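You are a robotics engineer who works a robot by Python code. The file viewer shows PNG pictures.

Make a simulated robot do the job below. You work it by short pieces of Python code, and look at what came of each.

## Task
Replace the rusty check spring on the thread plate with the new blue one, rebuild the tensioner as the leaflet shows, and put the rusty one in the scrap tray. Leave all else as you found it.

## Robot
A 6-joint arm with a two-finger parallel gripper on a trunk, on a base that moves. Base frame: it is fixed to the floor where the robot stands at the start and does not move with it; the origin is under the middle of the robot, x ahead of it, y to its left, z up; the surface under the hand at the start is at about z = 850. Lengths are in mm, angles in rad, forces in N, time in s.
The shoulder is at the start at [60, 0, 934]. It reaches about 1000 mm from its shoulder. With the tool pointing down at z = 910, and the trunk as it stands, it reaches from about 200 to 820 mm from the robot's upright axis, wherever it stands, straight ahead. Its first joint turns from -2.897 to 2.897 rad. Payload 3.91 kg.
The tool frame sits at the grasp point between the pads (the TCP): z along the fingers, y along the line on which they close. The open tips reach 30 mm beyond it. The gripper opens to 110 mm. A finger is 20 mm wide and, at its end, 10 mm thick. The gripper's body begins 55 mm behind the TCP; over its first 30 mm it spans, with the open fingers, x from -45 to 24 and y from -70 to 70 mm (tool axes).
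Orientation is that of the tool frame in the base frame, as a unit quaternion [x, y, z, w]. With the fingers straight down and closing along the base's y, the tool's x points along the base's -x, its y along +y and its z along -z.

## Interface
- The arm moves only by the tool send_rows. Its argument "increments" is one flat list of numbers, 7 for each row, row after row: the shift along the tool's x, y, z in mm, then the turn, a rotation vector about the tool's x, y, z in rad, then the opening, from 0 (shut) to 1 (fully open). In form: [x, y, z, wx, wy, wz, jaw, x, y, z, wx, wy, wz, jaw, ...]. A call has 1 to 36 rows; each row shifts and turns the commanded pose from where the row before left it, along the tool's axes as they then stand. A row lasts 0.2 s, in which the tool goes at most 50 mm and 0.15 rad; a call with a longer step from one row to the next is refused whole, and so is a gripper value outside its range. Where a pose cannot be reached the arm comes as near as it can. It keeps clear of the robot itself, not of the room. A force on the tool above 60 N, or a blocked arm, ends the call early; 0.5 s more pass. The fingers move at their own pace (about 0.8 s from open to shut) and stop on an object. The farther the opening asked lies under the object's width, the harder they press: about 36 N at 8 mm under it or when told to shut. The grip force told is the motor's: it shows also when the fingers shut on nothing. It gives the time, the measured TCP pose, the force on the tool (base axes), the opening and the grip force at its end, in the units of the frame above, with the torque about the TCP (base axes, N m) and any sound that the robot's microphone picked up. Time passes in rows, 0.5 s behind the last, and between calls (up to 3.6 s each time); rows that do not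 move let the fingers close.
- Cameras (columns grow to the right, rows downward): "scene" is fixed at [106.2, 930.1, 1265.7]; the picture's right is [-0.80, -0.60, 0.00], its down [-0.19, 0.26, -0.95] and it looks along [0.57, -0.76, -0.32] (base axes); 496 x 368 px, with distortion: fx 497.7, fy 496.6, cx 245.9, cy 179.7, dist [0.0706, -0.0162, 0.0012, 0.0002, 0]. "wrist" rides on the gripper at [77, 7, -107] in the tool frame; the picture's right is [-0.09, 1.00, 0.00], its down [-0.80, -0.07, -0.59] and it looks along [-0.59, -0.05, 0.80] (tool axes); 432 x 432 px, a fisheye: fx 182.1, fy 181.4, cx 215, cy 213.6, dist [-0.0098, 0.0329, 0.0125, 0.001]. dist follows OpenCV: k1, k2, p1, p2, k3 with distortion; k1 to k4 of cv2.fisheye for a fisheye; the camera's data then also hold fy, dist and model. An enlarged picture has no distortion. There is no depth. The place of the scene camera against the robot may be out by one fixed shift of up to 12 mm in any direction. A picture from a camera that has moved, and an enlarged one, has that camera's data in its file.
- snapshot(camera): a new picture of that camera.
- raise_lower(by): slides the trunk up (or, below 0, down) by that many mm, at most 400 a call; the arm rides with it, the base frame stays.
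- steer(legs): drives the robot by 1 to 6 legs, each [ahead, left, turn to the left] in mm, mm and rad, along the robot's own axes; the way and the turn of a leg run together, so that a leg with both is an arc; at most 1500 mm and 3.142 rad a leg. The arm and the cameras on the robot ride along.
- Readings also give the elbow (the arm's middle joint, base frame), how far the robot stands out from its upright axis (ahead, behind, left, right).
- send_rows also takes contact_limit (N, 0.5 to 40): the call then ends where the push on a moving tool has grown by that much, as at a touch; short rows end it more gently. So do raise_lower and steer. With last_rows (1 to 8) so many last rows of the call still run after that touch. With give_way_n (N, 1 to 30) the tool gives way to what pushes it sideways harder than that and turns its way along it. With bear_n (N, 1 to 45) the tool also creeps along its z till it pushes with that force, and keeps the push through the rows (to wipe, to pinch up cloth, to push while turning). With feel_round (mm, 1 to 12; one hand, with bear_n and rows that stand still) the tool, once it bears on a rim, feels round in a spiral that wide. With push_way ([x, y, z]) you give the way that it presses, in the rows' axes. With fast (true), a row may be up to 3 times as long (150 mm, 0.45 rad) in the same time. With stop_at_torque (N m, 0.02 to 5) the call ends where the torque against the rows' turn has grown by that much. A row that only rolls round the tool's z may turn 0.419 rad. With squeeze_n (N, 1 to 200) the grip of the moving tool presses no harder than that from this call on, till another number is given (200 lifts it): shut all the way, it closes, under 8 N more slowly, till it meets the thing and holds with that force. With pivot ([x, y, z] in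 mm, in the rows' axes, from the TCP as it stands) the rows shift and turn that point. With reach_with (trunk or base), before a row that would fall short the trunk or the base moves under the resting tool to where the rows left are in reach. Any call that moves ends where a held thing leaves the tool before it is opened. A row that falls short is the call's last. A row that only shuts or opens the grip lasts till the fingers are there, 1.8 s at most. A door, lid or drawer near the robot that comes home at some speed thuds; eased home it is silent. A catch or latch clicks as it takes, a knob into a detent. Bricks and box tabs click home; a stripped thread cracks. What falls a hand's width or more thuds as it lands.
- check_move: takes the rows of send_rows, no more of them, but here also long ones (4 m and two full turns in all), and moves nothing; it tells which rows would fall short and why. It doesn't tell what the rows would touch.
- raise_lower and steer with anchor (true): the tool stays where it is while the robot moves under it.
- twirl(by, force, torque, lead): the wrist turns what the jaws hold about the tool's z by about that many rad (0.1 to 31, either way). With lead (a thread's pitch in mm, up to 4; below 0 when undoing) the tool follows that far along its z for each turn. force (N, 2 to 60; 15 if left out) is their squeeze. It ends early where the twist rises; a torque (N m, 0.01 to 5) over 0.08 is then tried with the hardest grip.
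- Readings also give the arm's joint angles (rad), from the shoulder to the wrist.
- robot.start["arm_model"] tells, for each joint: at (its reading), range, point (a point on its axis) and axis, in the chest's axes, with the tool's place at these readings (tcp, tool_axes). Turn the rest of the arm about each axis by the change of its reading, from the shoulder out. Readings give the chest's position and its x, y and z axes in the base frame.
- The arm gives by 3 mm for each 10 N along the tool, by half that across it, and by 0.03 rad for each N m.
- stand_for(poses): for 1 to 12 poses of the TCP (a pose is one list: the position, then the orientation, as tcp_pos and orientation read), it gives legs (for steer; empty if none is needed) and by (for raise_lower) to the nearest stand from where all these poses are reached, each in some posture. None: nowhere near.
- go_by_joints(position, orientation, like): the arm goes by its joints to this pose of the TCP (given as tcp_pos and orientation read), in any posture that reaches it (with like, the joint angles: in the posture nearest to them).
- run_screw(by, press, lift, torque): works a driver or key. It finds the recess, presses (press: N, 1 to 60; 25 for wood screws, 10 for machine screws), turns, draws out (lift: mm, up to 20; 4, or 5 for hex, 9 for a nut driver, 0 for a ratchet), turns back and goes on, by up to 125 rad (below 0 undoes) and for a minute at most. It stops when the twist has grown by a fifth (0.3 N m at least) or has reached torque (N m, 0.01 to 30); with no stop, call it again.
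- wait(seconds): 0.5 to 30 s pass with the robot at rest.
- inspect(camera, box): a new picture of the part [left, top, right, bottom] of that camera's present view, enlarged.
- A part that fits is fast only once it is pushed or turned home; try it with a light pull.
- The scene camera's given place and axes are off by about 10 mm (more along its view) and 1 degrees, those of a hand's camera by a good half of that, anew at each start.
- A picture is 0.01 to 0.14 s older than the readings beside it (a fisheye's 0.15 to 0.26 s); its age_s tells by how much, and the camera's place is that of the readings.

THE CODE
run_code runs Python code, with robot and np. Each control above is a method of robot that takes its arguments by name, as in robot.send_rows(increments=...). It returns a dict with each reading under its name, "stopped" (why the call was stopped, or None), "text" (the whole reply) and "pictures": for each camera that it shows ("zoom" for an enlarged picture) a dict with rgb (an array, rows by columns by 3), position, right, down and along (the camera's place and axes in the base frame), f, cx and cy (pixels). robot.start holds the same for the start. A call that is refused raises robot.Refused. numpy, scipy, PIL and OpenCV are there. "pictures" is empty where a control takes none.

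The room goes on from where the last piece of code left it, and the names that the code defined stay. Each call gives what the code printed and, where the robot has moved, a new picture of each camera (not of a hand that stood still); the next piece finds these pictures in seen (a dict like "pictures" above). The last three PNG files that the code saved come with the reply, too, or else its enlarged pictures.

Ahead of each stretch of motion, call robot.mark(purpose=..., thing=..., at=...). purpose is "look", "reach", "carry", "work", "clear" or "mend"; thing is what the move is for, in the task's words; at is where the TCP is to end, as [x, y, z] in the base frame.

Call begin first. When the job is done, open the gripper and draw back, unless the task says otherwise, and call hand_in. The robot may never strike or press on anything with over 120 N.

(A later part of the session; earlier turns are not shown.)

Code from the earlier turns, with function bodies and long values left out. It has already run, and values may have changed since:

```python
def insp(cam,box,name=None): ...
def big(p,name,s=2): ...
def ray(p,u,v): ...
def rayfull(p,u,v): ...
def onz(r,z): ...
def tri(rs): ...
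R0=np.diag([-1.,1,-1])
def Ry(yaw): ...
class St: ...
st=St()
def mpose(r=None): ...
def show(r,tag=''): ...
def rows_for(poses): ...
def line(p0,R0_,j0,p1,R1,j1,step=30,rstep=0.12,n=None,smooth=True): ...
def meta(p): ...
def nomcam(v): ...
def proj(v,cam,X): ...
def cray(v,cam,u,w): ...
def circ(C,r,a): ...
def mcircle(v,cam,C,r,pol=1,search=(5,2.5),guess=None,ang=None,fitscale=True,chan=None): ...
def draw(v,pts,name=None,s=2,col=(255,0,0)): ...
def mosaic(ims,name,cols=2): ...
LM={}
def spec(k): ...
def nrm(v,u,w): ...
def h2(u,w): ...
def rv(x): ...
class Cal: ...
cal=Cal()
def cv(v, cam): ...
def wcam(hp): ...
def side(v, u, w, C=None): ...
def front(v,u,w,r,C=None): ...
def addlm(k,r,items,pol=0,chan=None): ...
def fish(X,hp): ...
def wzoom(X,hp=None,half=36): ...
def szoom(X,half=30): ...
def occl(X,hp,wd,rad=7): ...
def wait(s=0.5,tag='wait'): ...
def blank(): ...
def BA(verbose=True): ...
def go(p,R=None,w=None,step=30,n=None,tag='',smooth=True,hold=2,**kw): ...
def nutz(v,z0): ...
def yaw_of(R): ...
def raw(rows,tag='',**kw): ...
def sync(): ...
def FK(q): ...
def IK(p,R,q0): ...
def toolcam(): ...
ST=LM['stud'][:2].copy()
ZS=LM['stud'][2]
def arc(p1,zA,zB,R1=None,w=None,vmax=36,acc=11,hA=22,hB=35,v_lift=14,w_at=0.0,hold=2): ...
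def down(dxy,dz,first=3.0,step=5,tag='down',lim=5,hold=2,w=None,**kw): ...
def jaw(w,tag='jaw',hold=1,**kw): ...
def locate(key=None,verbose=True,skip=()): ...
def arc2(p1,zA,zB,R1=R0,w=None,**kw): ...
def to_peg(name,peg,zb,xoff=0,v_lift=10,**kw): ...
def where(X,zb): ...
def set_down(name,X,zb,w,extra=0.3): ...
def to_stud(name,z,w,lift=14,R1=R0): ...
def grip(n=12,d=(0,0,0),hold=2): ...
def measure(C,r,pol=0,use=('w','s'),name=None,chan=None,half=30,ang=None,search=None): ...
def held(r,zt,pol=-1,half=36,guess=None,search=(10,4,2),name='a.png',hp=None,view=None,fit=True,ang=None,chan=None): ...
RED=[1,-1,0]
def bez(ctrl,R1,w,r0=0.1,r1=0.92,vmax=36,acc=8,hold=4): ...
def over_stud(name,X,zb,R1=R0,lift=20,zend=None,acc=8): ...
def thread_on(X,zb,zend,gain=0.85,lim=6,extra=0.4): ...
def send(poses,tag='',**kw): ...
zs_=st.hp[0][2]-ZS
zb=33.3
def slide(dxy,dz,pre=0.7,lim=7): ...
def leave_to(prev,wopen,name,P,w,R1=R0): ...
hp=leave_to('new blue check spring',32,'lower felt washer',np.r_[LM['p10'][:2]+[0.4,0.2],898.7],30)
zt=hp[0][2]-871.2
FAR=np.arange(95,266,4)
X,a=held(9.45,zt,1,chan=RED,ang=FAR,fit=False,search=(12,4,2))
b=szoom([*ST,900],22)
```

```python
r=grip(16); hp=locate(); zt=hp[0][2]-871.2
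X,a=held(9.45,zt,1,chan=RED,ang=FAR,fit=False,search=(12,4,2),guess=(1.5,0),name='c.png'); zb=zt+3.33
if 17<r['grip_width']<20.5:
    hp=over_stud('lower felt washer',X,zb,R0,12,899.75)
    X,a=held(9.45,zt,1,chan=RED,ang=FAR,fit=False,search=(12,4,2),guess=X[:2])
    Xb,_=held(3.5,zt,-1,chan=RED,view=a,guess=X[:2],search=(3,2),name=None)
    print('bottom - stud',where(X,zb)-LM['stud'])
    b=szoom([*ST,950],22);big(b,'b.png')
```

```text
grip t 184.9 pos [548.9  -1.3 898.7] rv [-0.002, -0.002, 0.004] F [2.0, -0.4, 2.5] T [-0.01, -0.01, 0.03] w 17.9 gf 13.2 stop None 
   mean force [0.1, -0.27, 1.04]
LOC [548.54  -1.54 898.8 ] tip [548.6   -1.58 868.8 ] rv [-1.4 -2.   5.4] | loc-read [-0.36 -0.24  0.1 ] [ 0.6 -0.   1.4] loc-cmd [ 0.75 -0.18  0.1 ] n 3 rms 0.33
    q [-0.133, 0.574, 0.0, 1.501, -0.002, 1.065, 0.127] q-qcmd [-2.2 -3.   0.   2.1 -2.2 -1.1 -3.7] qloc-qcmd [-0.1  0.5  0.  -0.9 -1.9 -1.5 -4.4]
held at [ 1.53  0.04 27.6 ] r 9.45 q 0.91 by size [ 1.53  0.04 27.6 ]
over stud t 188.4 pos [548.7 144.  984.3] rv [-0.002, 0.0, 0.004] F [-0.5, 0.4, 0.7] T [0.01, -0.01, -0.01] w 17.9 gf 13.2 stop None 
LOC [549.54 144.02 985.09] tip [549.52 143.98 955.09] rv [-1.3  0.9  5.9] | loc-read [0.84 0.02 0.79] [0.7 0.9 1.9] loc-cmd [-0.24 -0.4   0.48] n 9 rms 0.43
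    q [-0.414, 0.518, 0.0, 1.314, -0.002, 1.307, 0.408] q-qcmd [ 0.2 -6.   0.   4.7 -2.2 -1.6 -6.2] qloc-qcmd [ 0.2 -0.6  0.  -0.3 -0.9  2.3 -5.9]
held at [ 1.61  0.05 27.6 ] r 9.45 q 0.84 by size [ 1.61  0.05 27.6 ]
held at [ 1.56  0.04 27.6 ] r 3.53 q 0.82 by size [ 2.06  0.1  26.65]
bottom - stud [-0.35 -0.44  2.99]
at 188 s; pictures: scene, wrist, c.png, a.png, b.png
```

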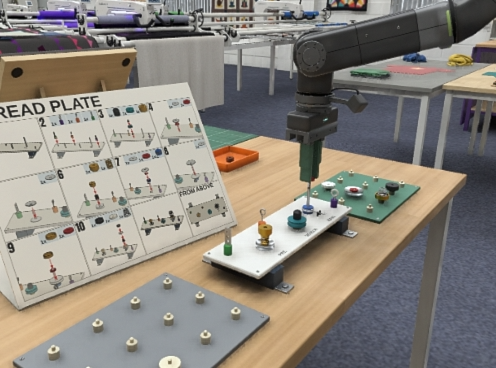

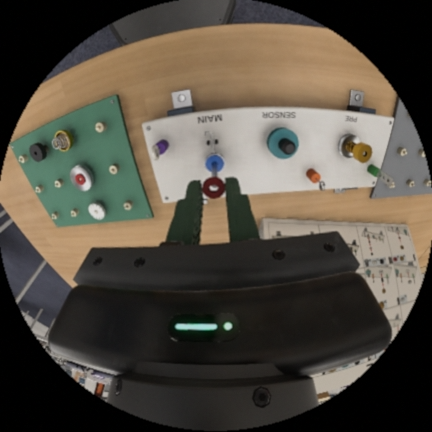

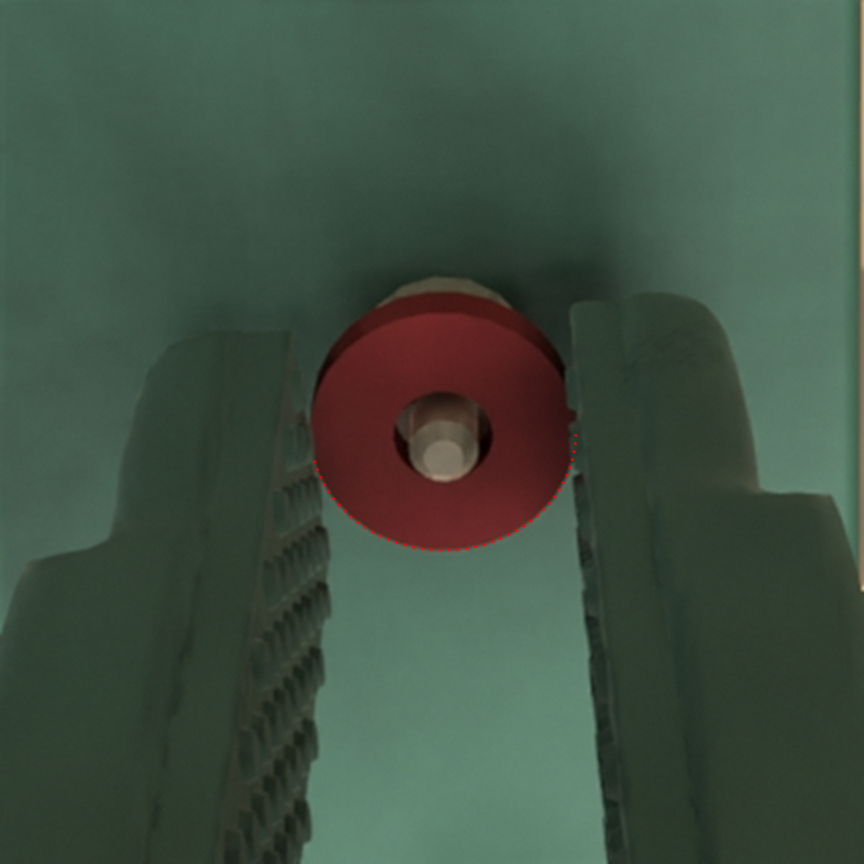

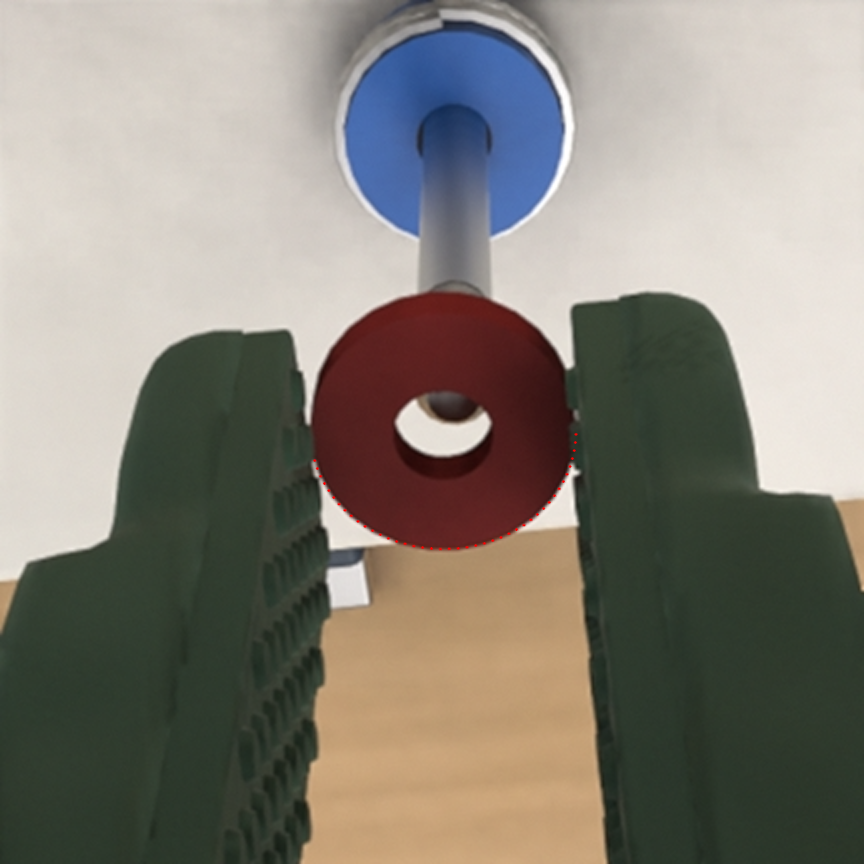

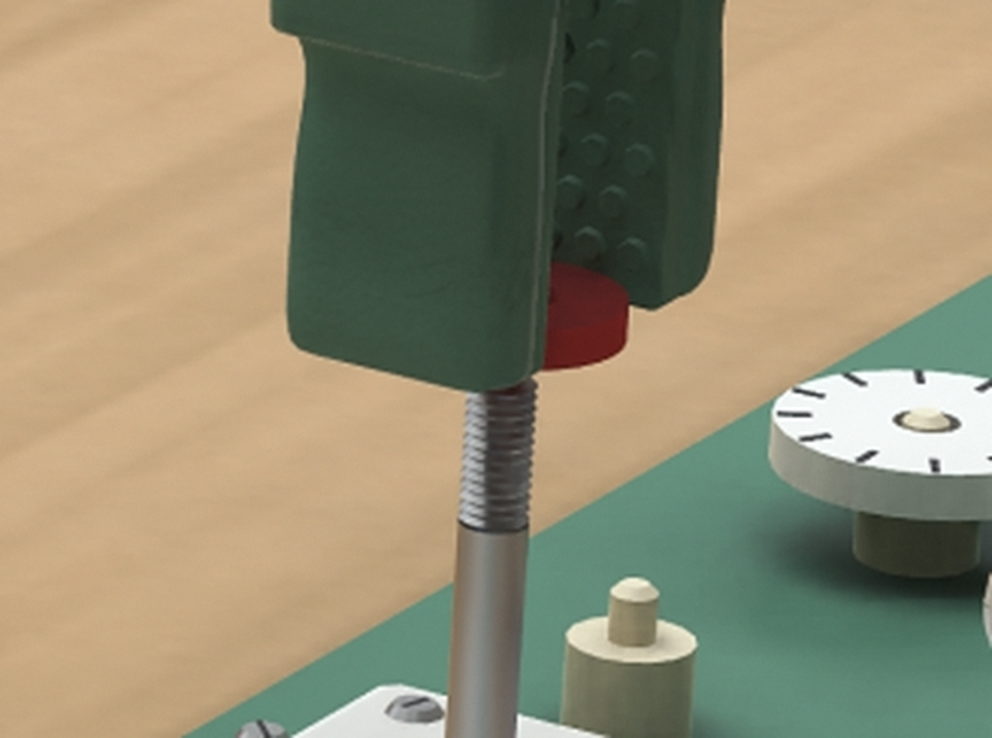

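```python
ZL=937.3
def thread_on(X,zb,zend,d,lim=4.5,extra=0.1):
    nb=where(X,zb); p0=st.p.copy(); z0=nb[2]
    H=[min(z0-0.3,ZS+1.0),ZS-0.8,ZS-3.5,ZS-8]
    if zend<ZL:
        H+=[ZL+2,ZL+0.3,ZL-1.2,ZL-3.5]
    n=int(np.ceil((H[-1]-zend-1.5)/5)); H+=list(np.linspace(H[-1],zend+1.5,n+1)[1:])+[zend-extra]
    L=[(p0+[d[0],d[1],h-z0],st.R,st.jaw) for h in H]
    r=send(L+[L[-1]]*3,'thread on',contact_limit=lim); print('   mean force',r.get('mean force'))
    if r['stopped']: wait()
    locate(); print('bottom - seat',where(X,zb)-np.r_[ST,zend],'bottom z',where(X,zb)[2]); return r
r=thread_on(X,zb,899.75,[0.1,0.35])
a=wzoom(st.tip);big(a,'a.png'); b=szoom([*ST,st.tip[2]+5],24);big(b,'b.png')
```

```text
thread on t 193.0 pos [550.1 146.4 931.4] rv [0.002, -0.002, 0.006] F [0.3, 0.3, 1.2] T [0.01, -0.02, -0.01] w 17.9 gf 13.3 stop None 
   mean force [0.33, -0.5, 1.59]
LOC [549.83 145.23 931.19] tip [549.89 145.22 901.19] rv [-0.3 -1.7  6. ] | loc-read [-0.27 -1.17 -0.21] [-2.3  0.3 -0. ] loc-cmd [-0.04  0.46  1.1 ] n 6 rms 0.21
    q [-0.415, 0.574, 0.0, 1.393, -0.002, 1.171, 0.41] q-qcmd [-0.2 -7.2  0.   5.1 -2.2 -1.8 -4.7] qloc-qcmd [-1.3 -1.7  0.  -0.5 -1.1  0.8 -4.3]
bottom - seat [0.03 0.8  0.51] bottom z 900.2565881165068
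at 193 s; pictures: scene, wrist, a.png, b.png
```

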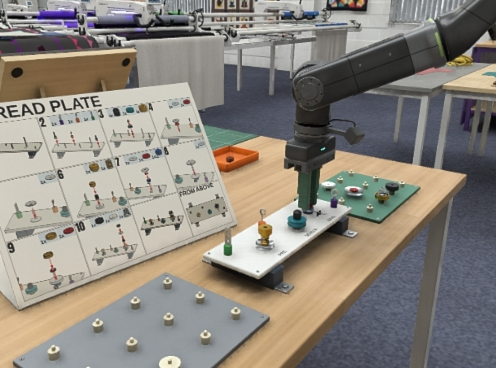

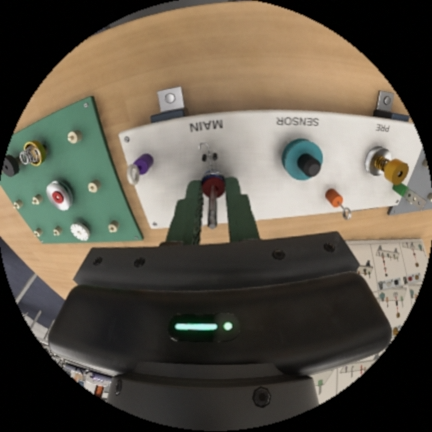

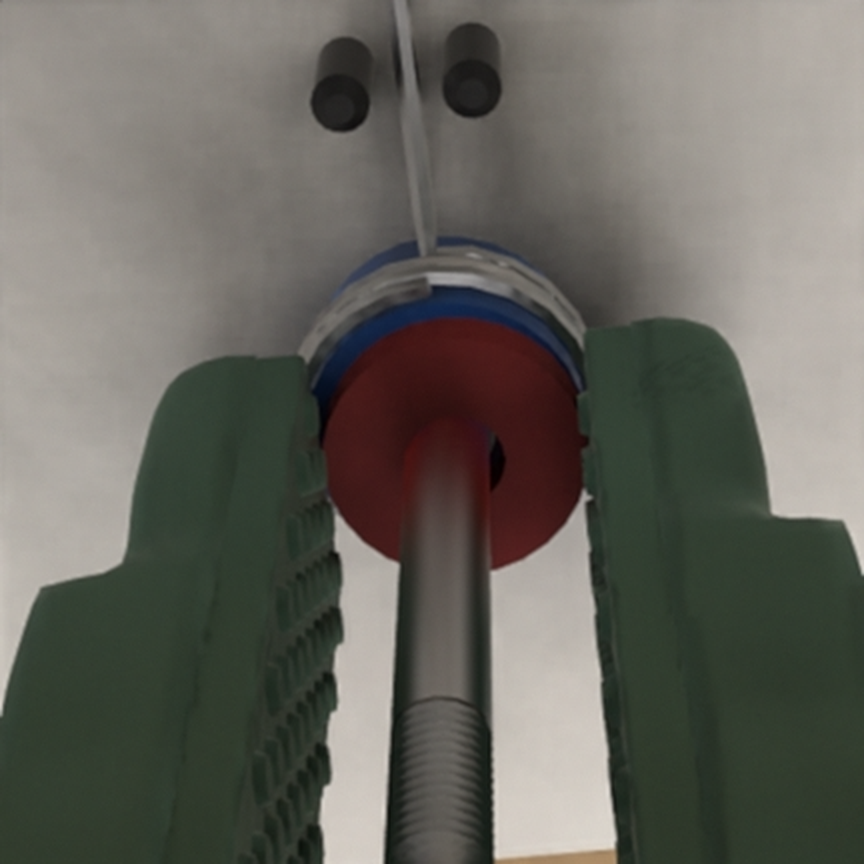

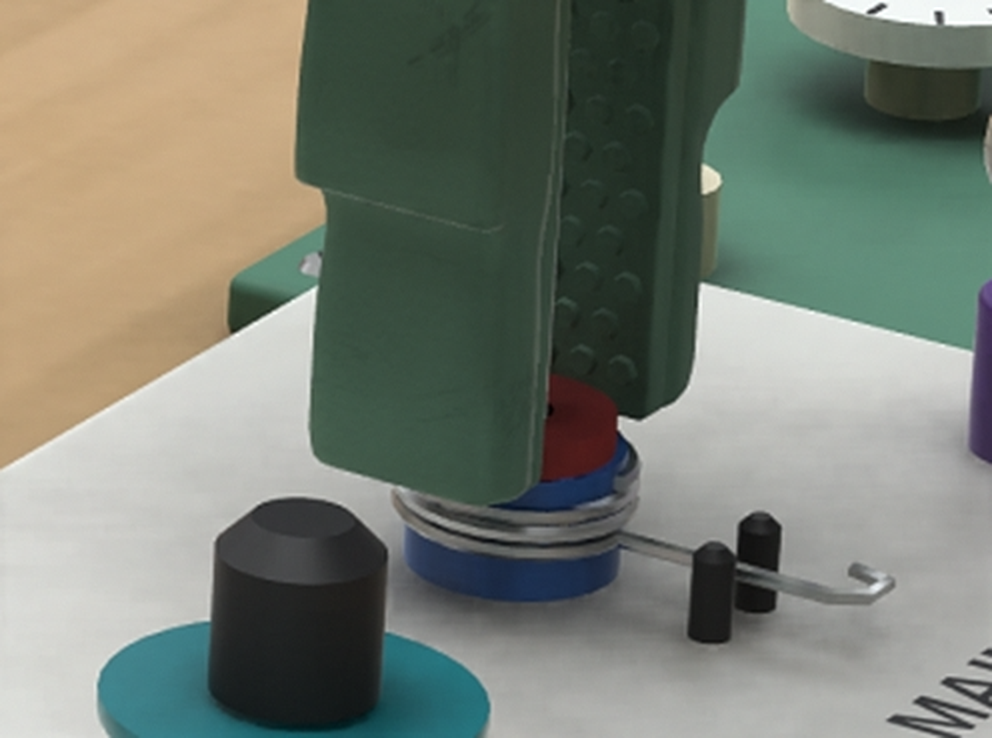

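```python
st.p=st.p+[0.1,0.1,0.2]
hp=leave_to('lower felt washer',31,'tension discs with upper felt',np.r_[LM['p11'][:2]+[-0.3,0],894.8],52)
zt=hp[0][2]-873.3
X,a=held(20.95,zt,0); Xf,_=held(3.5,zt-1,-1,chan=RED,view=a,guess=X[:2],search=(5,3,2),name=None)
b=szoom([*ST,900],22);big(b,'b.png'); c=szoom(LM['p11']+[0,0,8],22);big(c,'c.png')
```

```text
jaw t 193.8 pos [549.2 144.8 929.7] rv [0.0, -0.002, 0.006] F [0.2, 0.7, -0.9] T [0.0, 0.0, 0.02] w 30.8 gf 0.0 stop None 
at tension discs with upper felt t 197.9 pos [549.7 -66.7 893.9] rv [0.0, -0.002, 0.006] F [-0.1, 0.4, 0.7] T [0.03, -0.02, 0.0] w 52.2 gf 0.1 stop None 
LOC [549.46 -67.1  895.27] tip [549.5  -67.11 865.27] rv [-0.3 -1.4  5.6] | loc-read [-0.24 -0.4   1.37] [-0.3  0.6 -0.4] loc-cmd [ 1.03 -1.63  0.47] n 4 rms 0.48
    q [0.003, 0.59, 0.0, 1.485, -0.002, 1.065, -0.009] q-qcmd [ 2.  -2.   0.  -2.3 -2.1  2.3 -7.9] qloc-qcmd [ 3.2  1.1  0.  -3.5 -0.3  1.  -8.7]
held at [ 0.29  1.94 21.97] r 21.09 q 0.71 by size [ 0.79  1.98 21.11]
held at [ 0.15  1.67 20.97] r 3.51 q 1.0 by size [ 0.29  1.69 20.73]
at 198 s; pictures: scene, wrist, a.png, b.png, c.png
```

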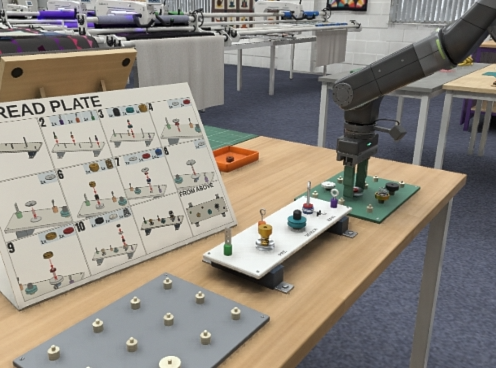

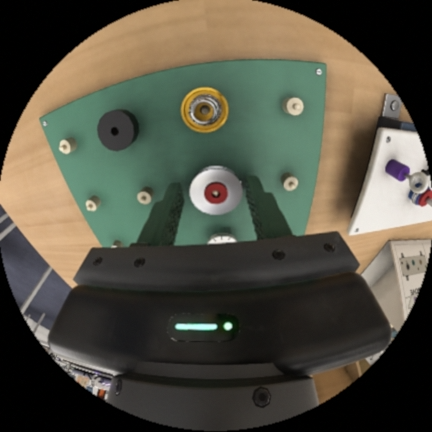

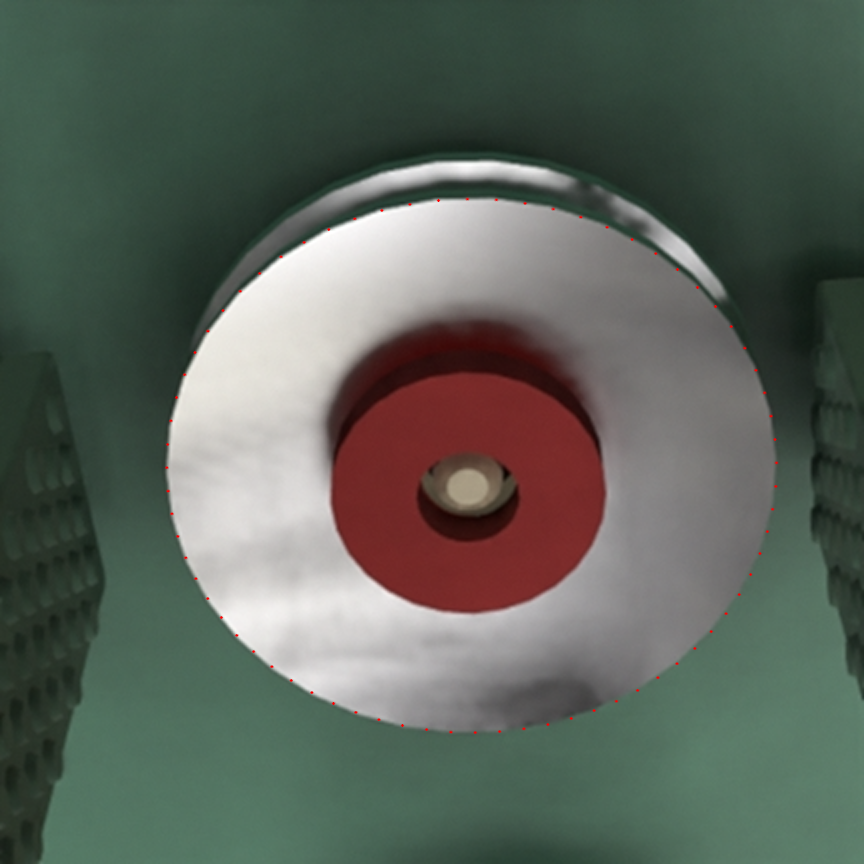

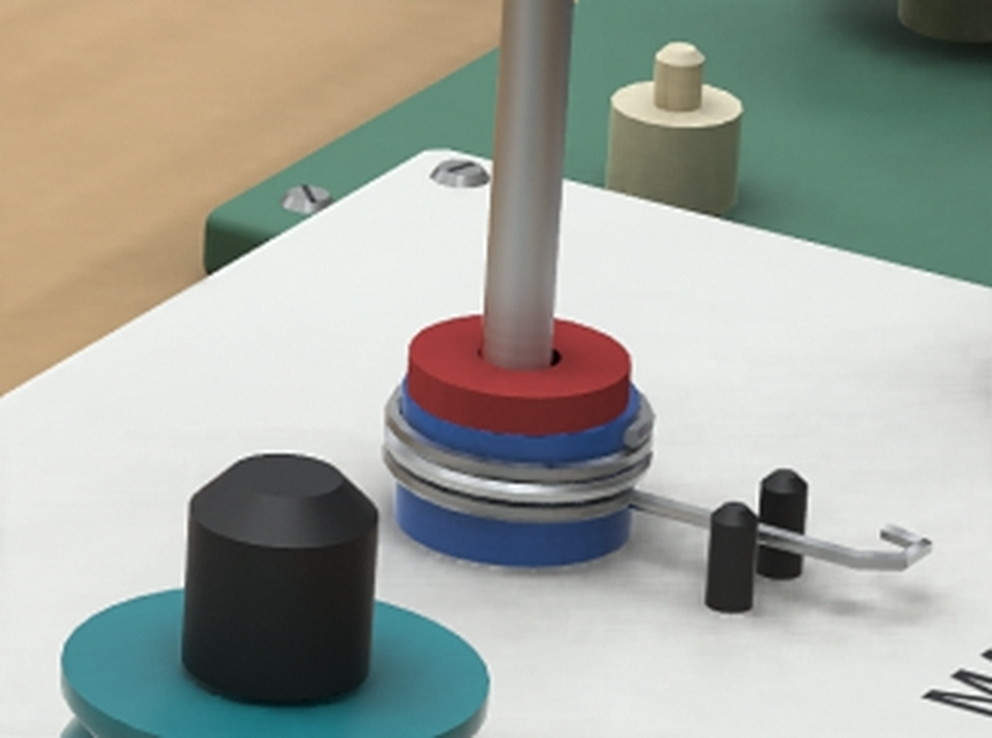

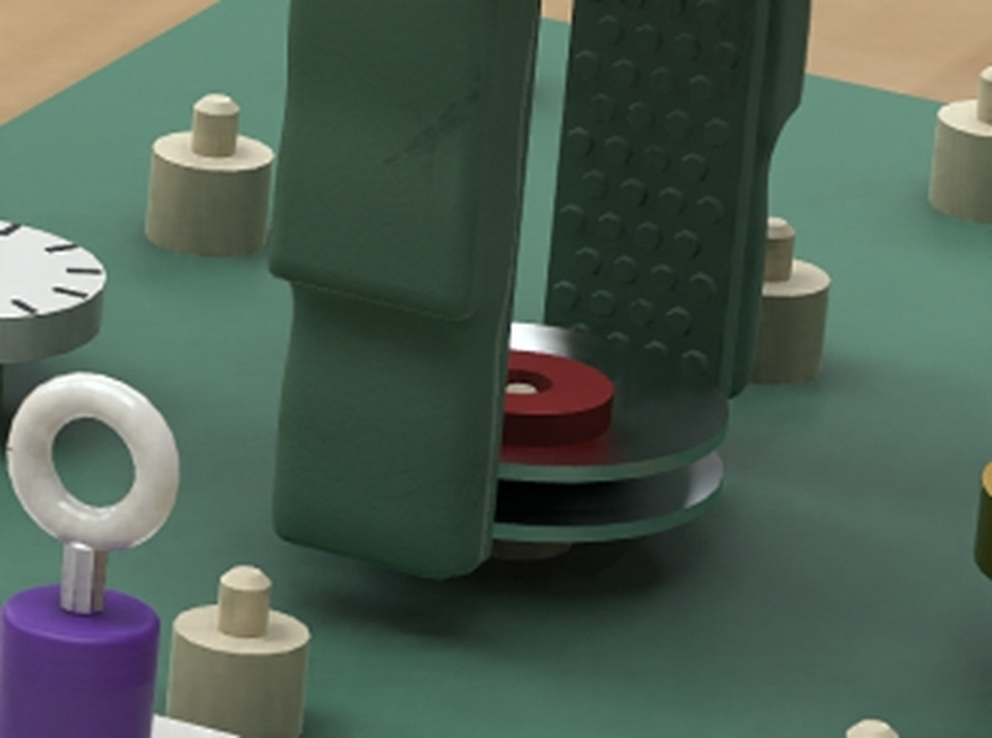

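```python
RW=Ry(0.005); st.R=RW.copy(); st.p=st.p+[0.9,-0.4,0.2]
r=grip(20,(0,1.6,-0.5)); hp=locate(); zt=hp[0][2]-873.3
X,a=held(20.95,zt,0); Xf,_=held(3.5,zt-1,-1,chan=RED,view=a,guess=X[:2],search=(5,3,2),name=None)
Xl,_=held(20.95,zt+7.75,0,view=a,guess=X[:2],search=(3,2),name='b.png',ang=np.arange(-50,51,3),fit=False)
c=szoom(LM['p11']+[0,0,8],22);big(c,'c.png')
```

```text
grip t 199.3 pos [550.  -66.1 894.5] rv [-0.002, 0.004, 0.004] F [0.0, 0.2, 2.0] T [0.01, -0.01, 0.0] w 41.4 gf 17.2 stop None 
   mean force [-0.07, 0.6, 2.04]
LOC [549.76 -65.1  894.63] tip [549.64 -65.12 864.63] rv [-0.8  3.7  5.7] | loc-read [-0.24  1.    0.13] [ 1.2 -0.3  1.7] loc-cmd [ 0.43 -0.83  0.13] n 5 rms 0.47
    q [0.0, 0.593, 0.0, 1.484, -0.002, 1.068, -0.005] q-qcmd [ 1.5 -0.8  0.  -1.3 -2.1  5.1 -1.4] qloc-qcmd [ 1.4  2.2  0.  -4.  -0.9  5.5 -1.6]
held at [ 0.68 -0.03 21.33] r 21.08 q 0.74 by size [ 1.11  0.02 20.57]
held at [ 0.49 -0.54 20.33] r 3.5 q 0.99 by size [ 0.55 -0.54 20.24]
held at [ 0.1  -0.13 29.08] r 20.95 q 0.91 by size [ 0.1  -0.13 29.08]
at 199 s; pictures: scene, wrist, a.png, b.png, c.png
```

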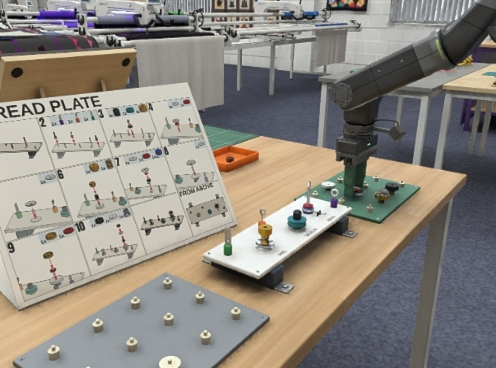

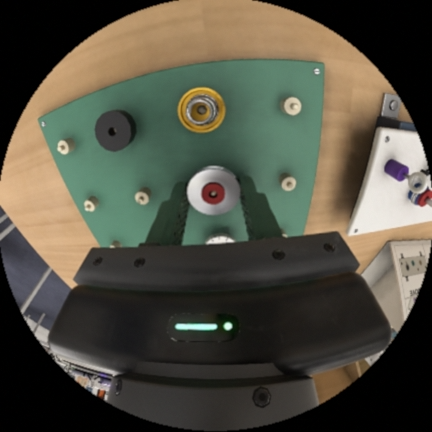

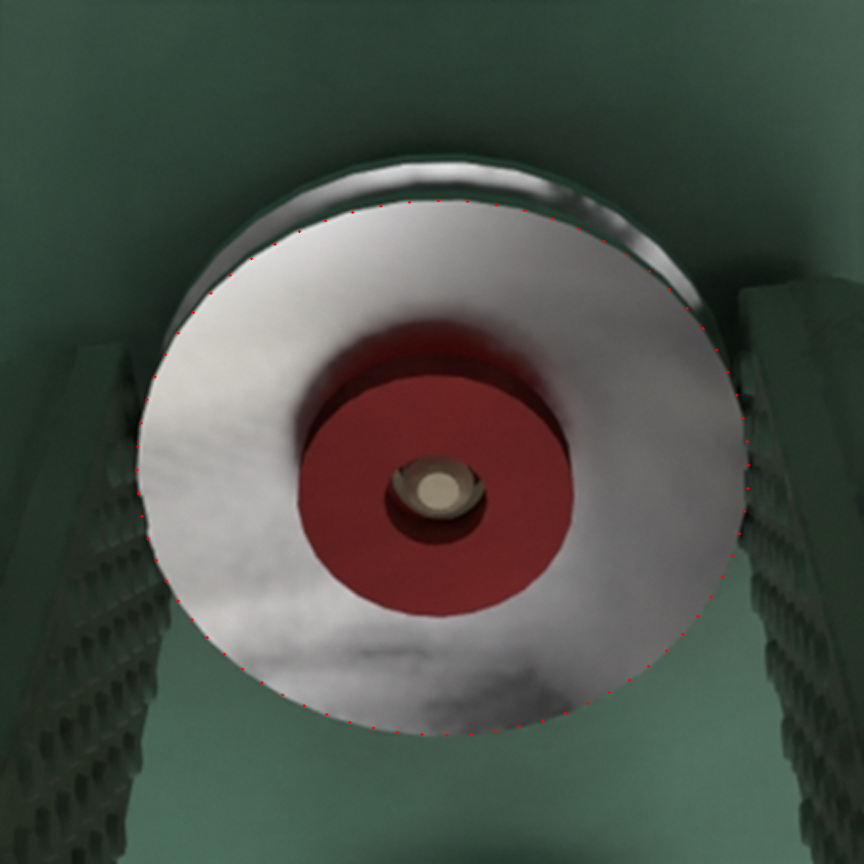

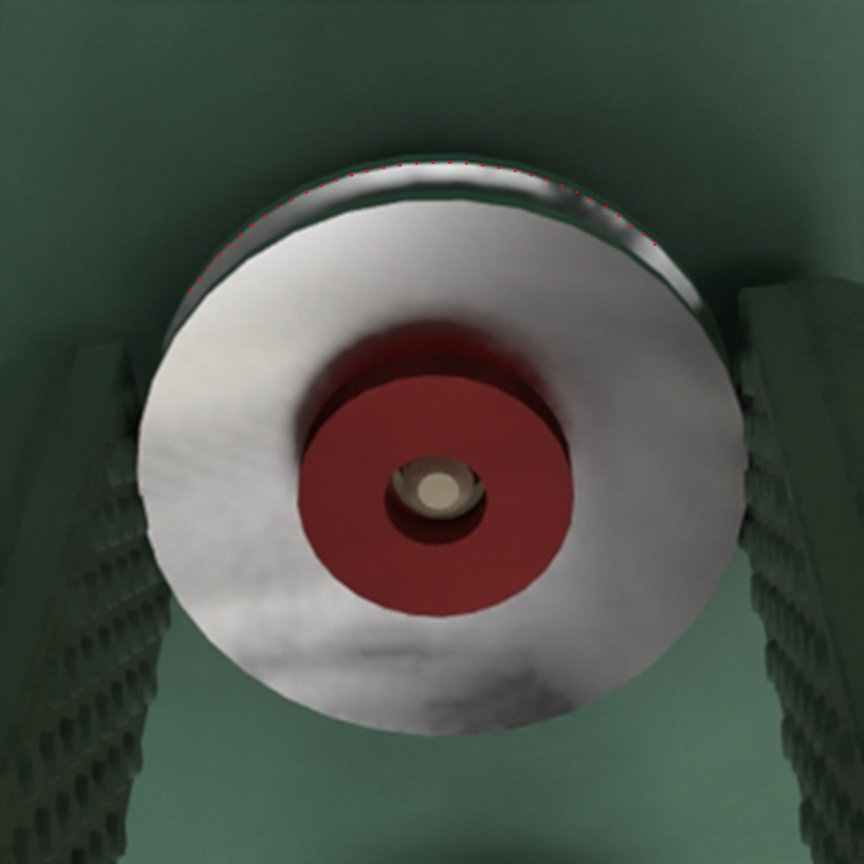

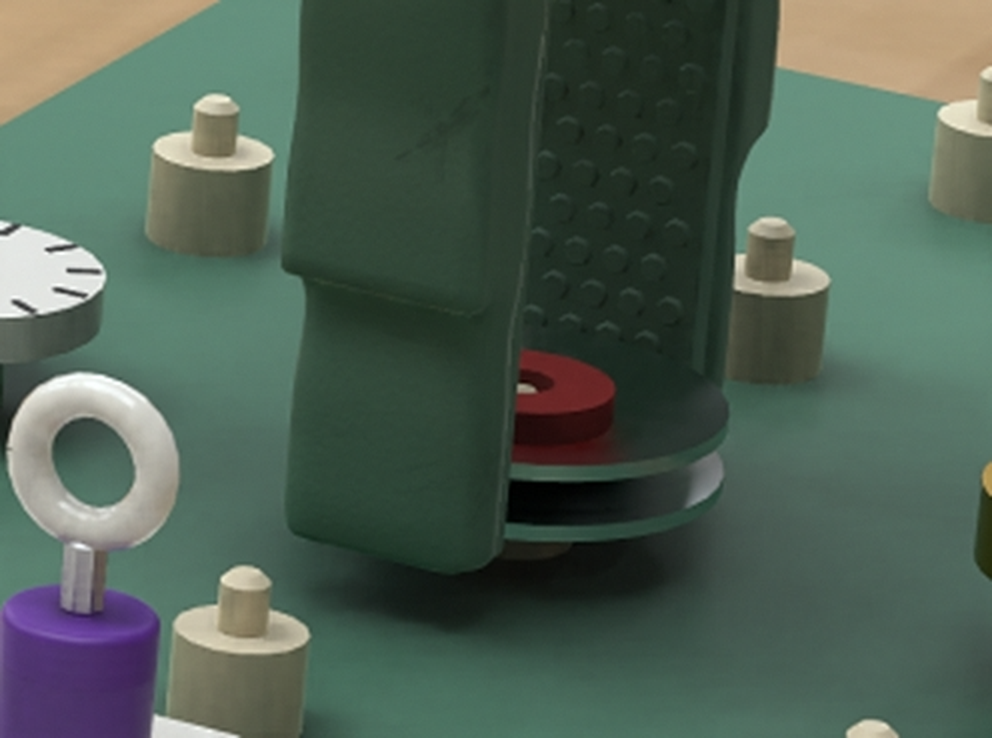

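```python
zb=zt+5.5; X=np.array([0.75,-0.2,zt])
hp=over_stud('tension discs with upper felt',X,zb,RW,16,903.05,acc=7)
Xu,a=held(20.95,zt,0); Xf,_=held(3.5,zt-1,-1,chan=RED,view=a,guess=X[:2],search=(5,3,2),name=None)
Xl,_=held(20.95,zt+6.2,0,view=a,guess=X[:2],search=(2.5,2),name=None,ang=np.arange(-50,51,3),fit=False)
print('bottom - stud',where(X,zb)-LM['stud'])
b=szoom([*ST,950],22);big(b,'b.png')
```

```text
over stud t 203.2 pos [548.5 145.  980. ] rv [-0.002, 0.004, 0.004] F [0.6, -0.4, 0.5] T [0.05, -0.02, -0.02] w 41.4 gf 17.0 stop None 
LOC [548.42 144.73 979.16] tip [548.29 144.71 949.16] rv [-0.8  4.3  6.4] | loc-read [-0.08 -0.27 -0.84] [1.2 0.3 2.4] loc-cmd [-0.58  0.07 -1.35] n 9 rms 0.45
    q [-0.417, 0.524, 0.0, 1.323, 0.0, 1.297, 0.41] q-qcmd [-1.7 -2.3  0.   4.9 -0.2 -0.5 -0.2] qloc-qcmd [-0.2  2.   0.   0.9  1.   1.4 -1.5]
held at [ 0.65 -0.03 21.33] r 21.07 q 0.76 by size [ 1.04  0.01 20.64]
held at [ 0.49 -0.54 20.33] r 3.51 q 1.0 by size [ 0.71 -0.51 19.95]
held at [ 0.68 -0.05 27.53] r 20.95 q 0.88 by size [ 0.68 -0.05 27.53]
bottom - stud [-0.7   0.05  1.16]
at 203 s; pictures: scene, wrist, a.png, b.png
```

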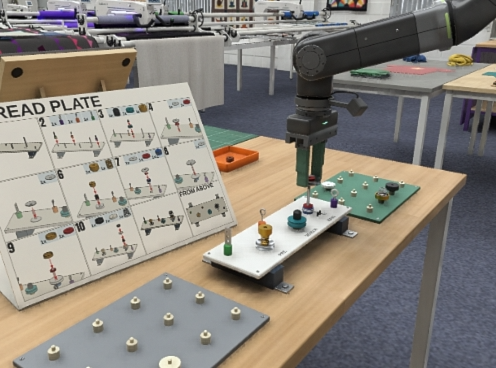

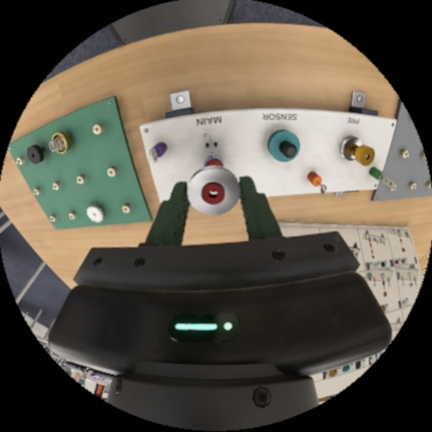

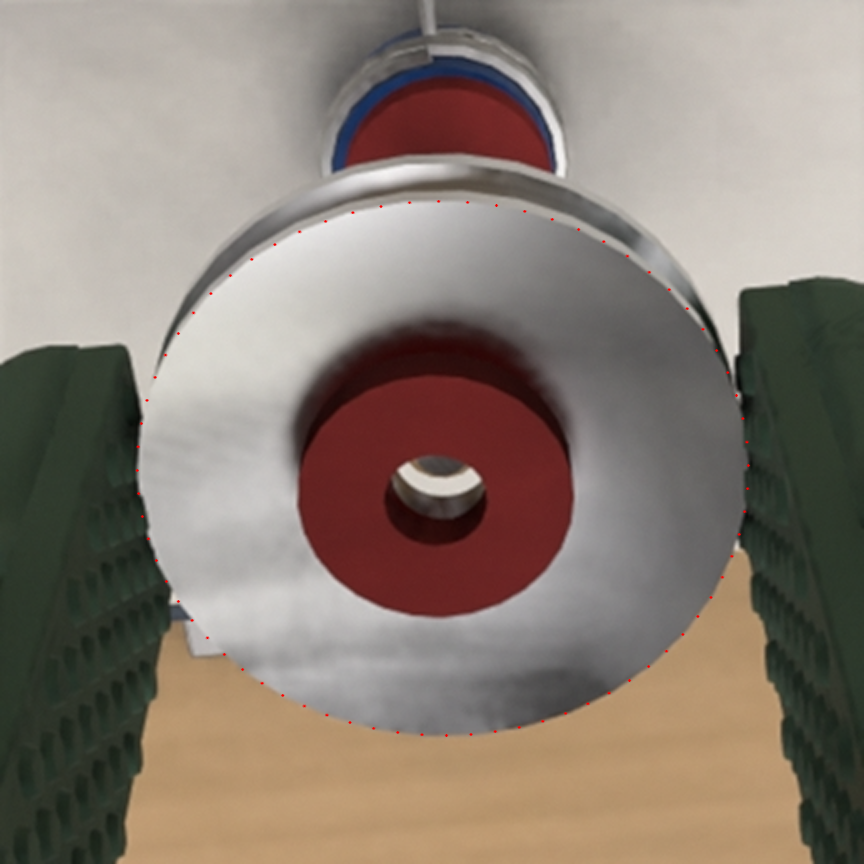

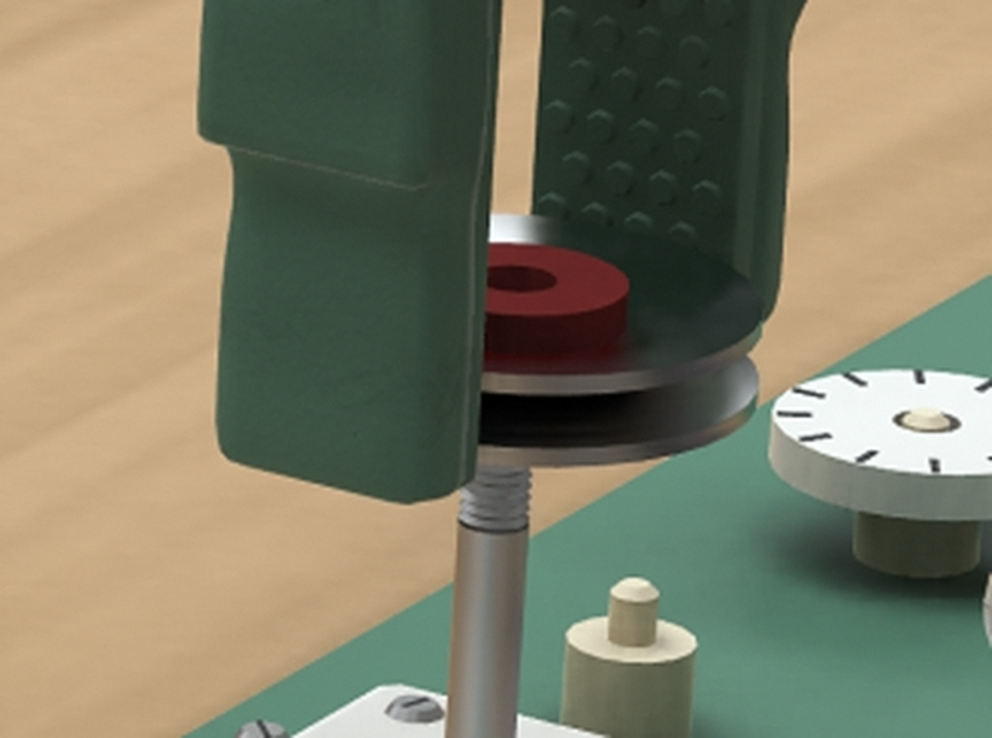

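```python
X=np.array([0.68,-0.15,zt])
def stage(X,zb,H,d,lim=4,hold=3,tag='stage'):
    z0=where(X,zb)[2]; p0=st.p.copy()
    L=[(p0+[d[0],d[1],h-z0],st.R,st.jaw) for h in H]
    r=send(L+[L[-1]]*hold,tag,contact_limit=lim); print('   mean force',r.get('mean force'))
    if r['stopped']: wait()
    locate(); print('bottom off axis',where(X,zb)[:2]-ST,'bottom z',where(X,zb)[2]); return r
def lower_part(zend,extra=0.2):
    H=[ZL+0.3,ZL-1,ZL-2.5,ZL-4.5]; n=int(np.ceil((H[-1]-zend-1.5)/5)); return H+list(np.linspace(H[-1],zend+1.5,n+1)[1:])+[zend-extra]
r=stage(X,zb,[ZS+0.5,ZS-1,ZS-2.5,ZS-4.5,ZS-8.5,ZL+2],[0.3,-0.05])
e=where(X,zb)[:2]-ST
if not r['stopped'] and np.linalg.norm(e)<0.4:
    r=stage(X,zb,lower_part(903.05),[0,0])
a=wzoom(st.tip+[0,0,5]);big(a,'a.png'); b=szoom([*ST,st.tip[2]+12],28);big(b,'b.png')
```

```text
stage t 205.2 pos [549.3 143.2 965.6] rv [-0.002, 0.004, 0.004] F [-0.3, -0.6, 0.4] T [0.02, -0.02, -0.01] w 41.4 gf 17.4 stop None 
   mean force [-0.15, 0.56, -0.41]
LOC [549.19 143.77 967.33] tip [549.05 143.73 937.33] rv [-1.2  4.6  6.4] | loc-read [-0.11  0.57  1.73] [0.8 0.7 2.4] loc-cmd [-0.11 -0.84 -0.15] n 10 rms 0.54
    q [-0.414, 0.538, 0.0, 1.339, 0.0, 1.269, 0.408] q-qcmd [ 1.  -1.3  0.   1.5 -0.2  3.9 -1.9] qloc-qcmd [ 1.7  1.5  0.  -2.   0.7  5.3 -3.3]
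bottom off axis [ 0.14 -0.88] bottom z 940.5003106825825
at 205 s; pictures: scene, wrist, a.png, b.png
```

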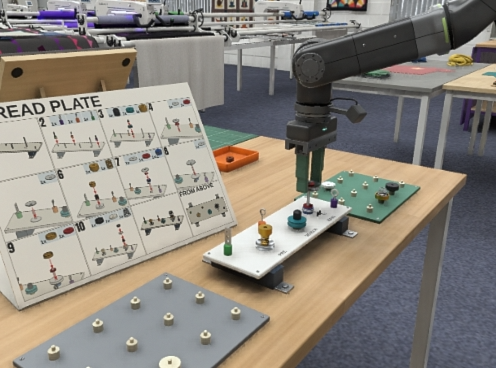

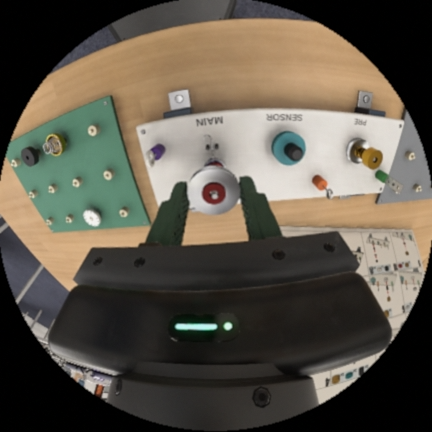

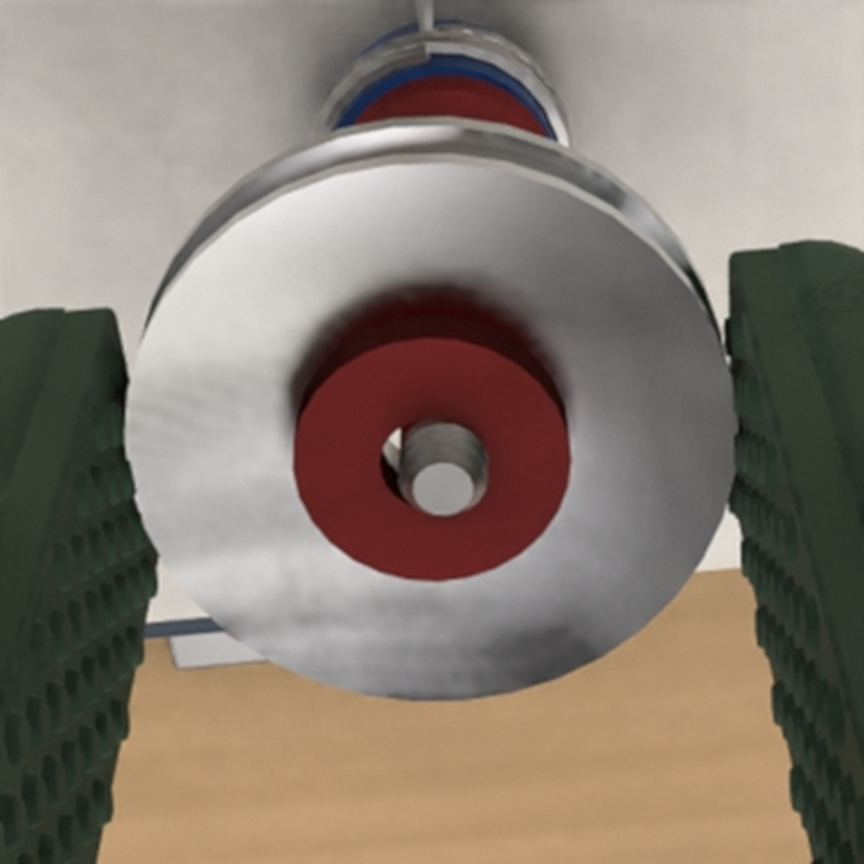

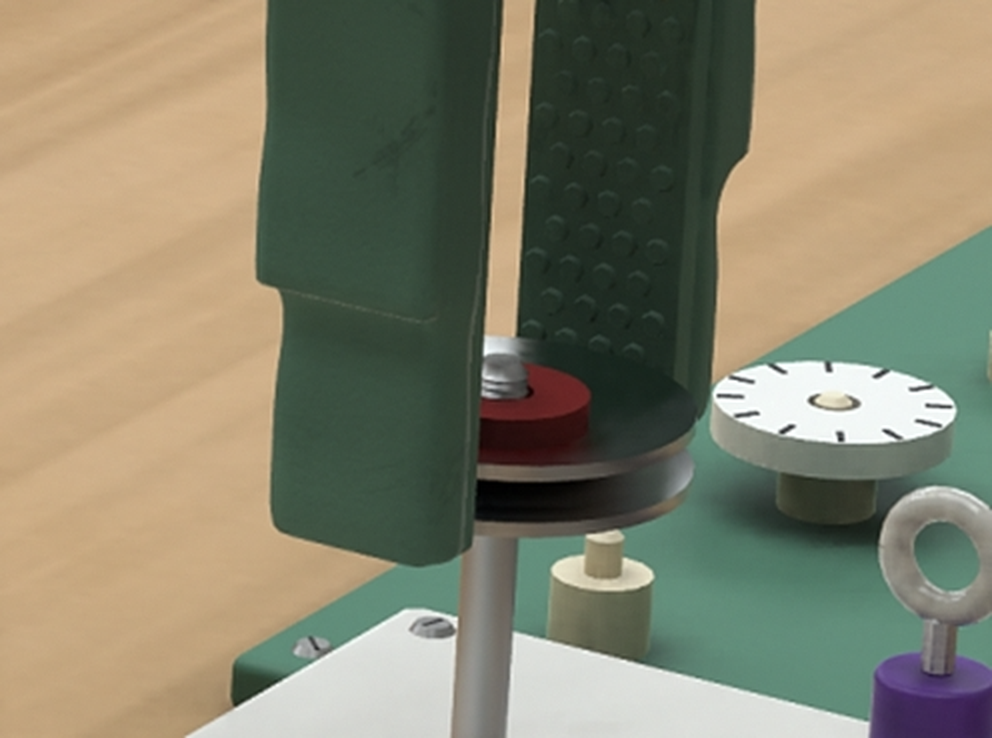

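```python
X=np.array([0.68,0,zt])
r=stage(X,zb,[ZL+2.2]+lower_part(903.05),[-0.05,0.4])
a=wzoom(st.tip+[0,0,5]);big(a,'a.png'); b=szoom([*ST,st.tip[2]+15],28);big(b,'b.png')
```

```text
stage t 208.4 pos [550.  143.7 930.5] rv [-0.002, 0.004, 0.004] F [-0.3, 0.1, -0.7] T [0.02, 0.02, 0.03] w 41.4 gf 17.5 stop None 
   mean force [-0.63, -0.12, -0.66]
LOC [549.54 144.5  930.32] tip [549.41 144.47 900.32] rv [-1.   4.4  6.2] | loc-read [-0.46  0.8  -0.18] [1.  0.5 2.2] loc-cmd [ 0.29 -0.51  0.5 ] n 5 rms 0.15
    q [-0.414, 0.578, 0.0, 1.389, 0.0, 1.176, 0.408] q-qcmd [ 1.8 -2.5  0.  -1.  -0.2  4.5 -2.6] qloc-qcmd [ 1.5  1.5  0.  -4.2  1.   7.2 -3.1]
bottom off axis [0.49 0.01] bottom z 903.4949660549709
at 208 s; pictures: scene, wrist, a.png, b.png
```

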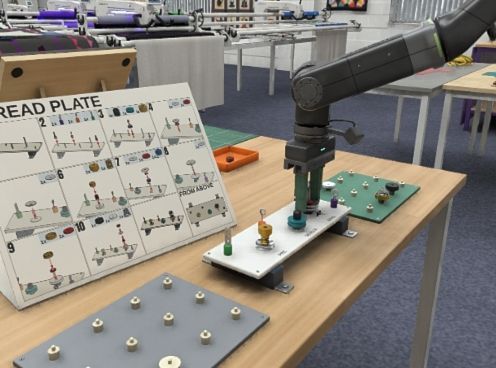

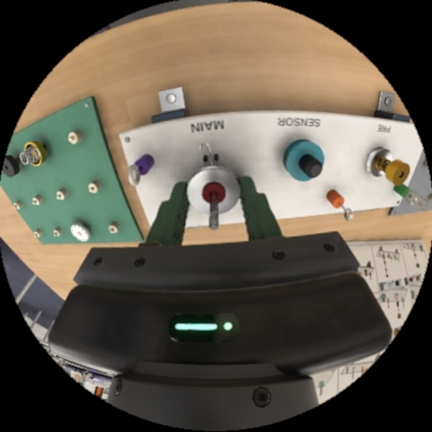

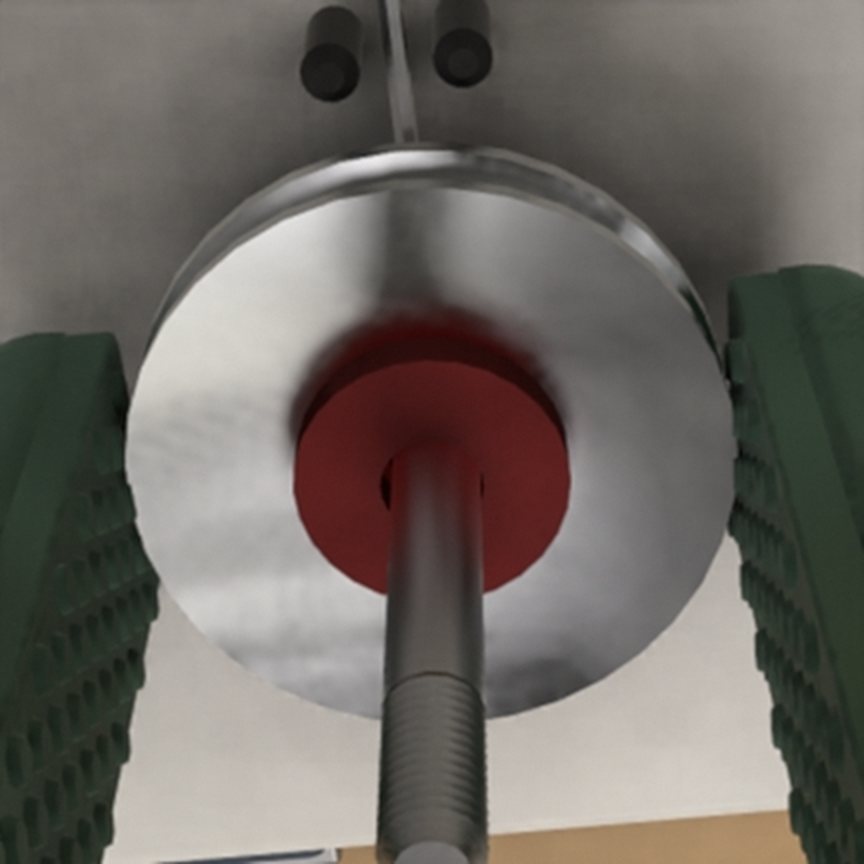

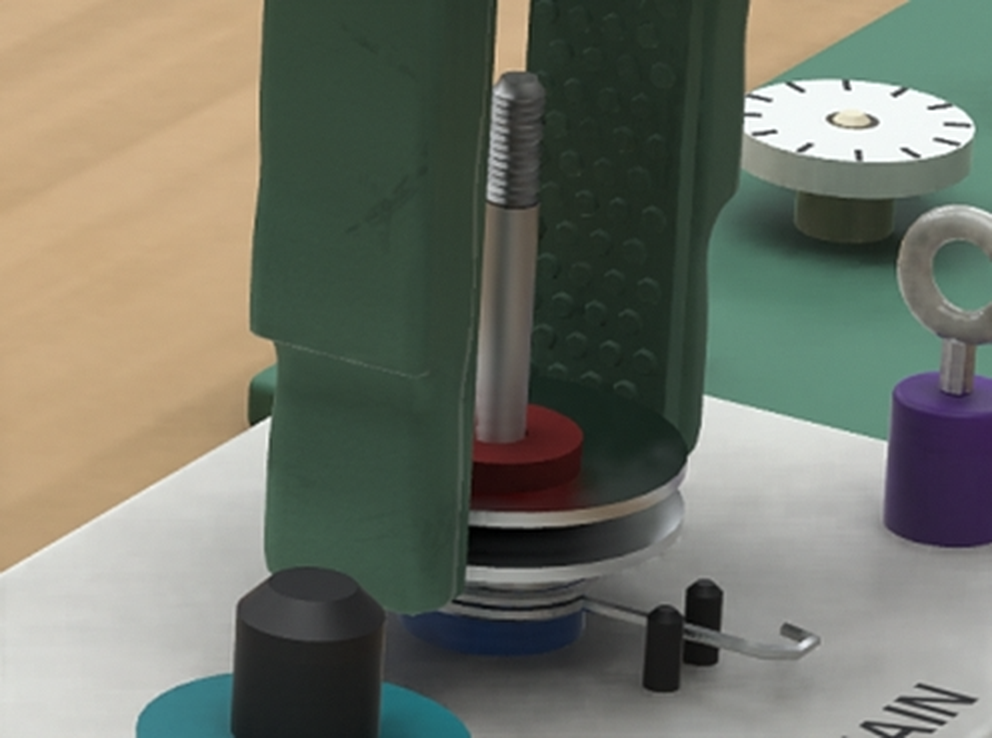

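```python
st.p=st.p+[0,-0.4,-0.1]
hp=leave_to('tension discs with upper felt',52,'spring cup with cone spring',np.r_[LM['p01'][:2]+[-0.2,0.4],899.6],43,RW)
zt=hp[0][2]-877.3
X,a=held(15,zt,0,search=(14,4,2))
b=szoom([*ST,905],22);big(b,'b.png')
measure([*ST,909.6],9.45,1,use=('s',),chan=RED,half=22,name='c.png',search=(2.5,2,1.5))
```

```text
jaw t 209.2 pos [550.1 143.5 930.7] rv [0.004, 0.0, 0.004] F [0.0, 0.5, -0.1] T [-0.03, 0.0, -0.04] w 52.3 gf 0.0 stop None 
at spring cup with cone spring t 213.9 pos [483.  -66.8 898.6] rv [0.004, -0.004, -0.004] F [-0.8, 0.6, -0.5] T [0.01, -0.02, -0.01] w 43.4 gf 0.1 stop None 
LOC [483.39 -67.43 898.94] tip [483.51 -67.35 868.94] rv [ 2.8 -3.9 -2.9] | loc-read [ 0.39 -0.63  0.34] [-1.2  0.1  1.1] loc-cmd [-1.21 -1.05 -0.66] n 3 rms 0.09
    q [0.005, 0.461, 0.0, 1.681, 0.003, 0.998, -0.003] q-qcmd [ 1.7 -4.9  0.   7.3  2.9 -4.4  5.4] qloc-qcmd [ 3.8 -2.3  0.   5.3  3.3 -6.9  2.3]
held at [-0.8  -0.37 21.64] r 14.17 q 0.43 by size [-5.07 -0.86 29.01]
   s on z [548.84 143.71 909.6 ] r 9.49 q 0.9 [ -0.15 909.97]
at 214 s; pictures: scene, wrist, a.png, b.png, c.png
```

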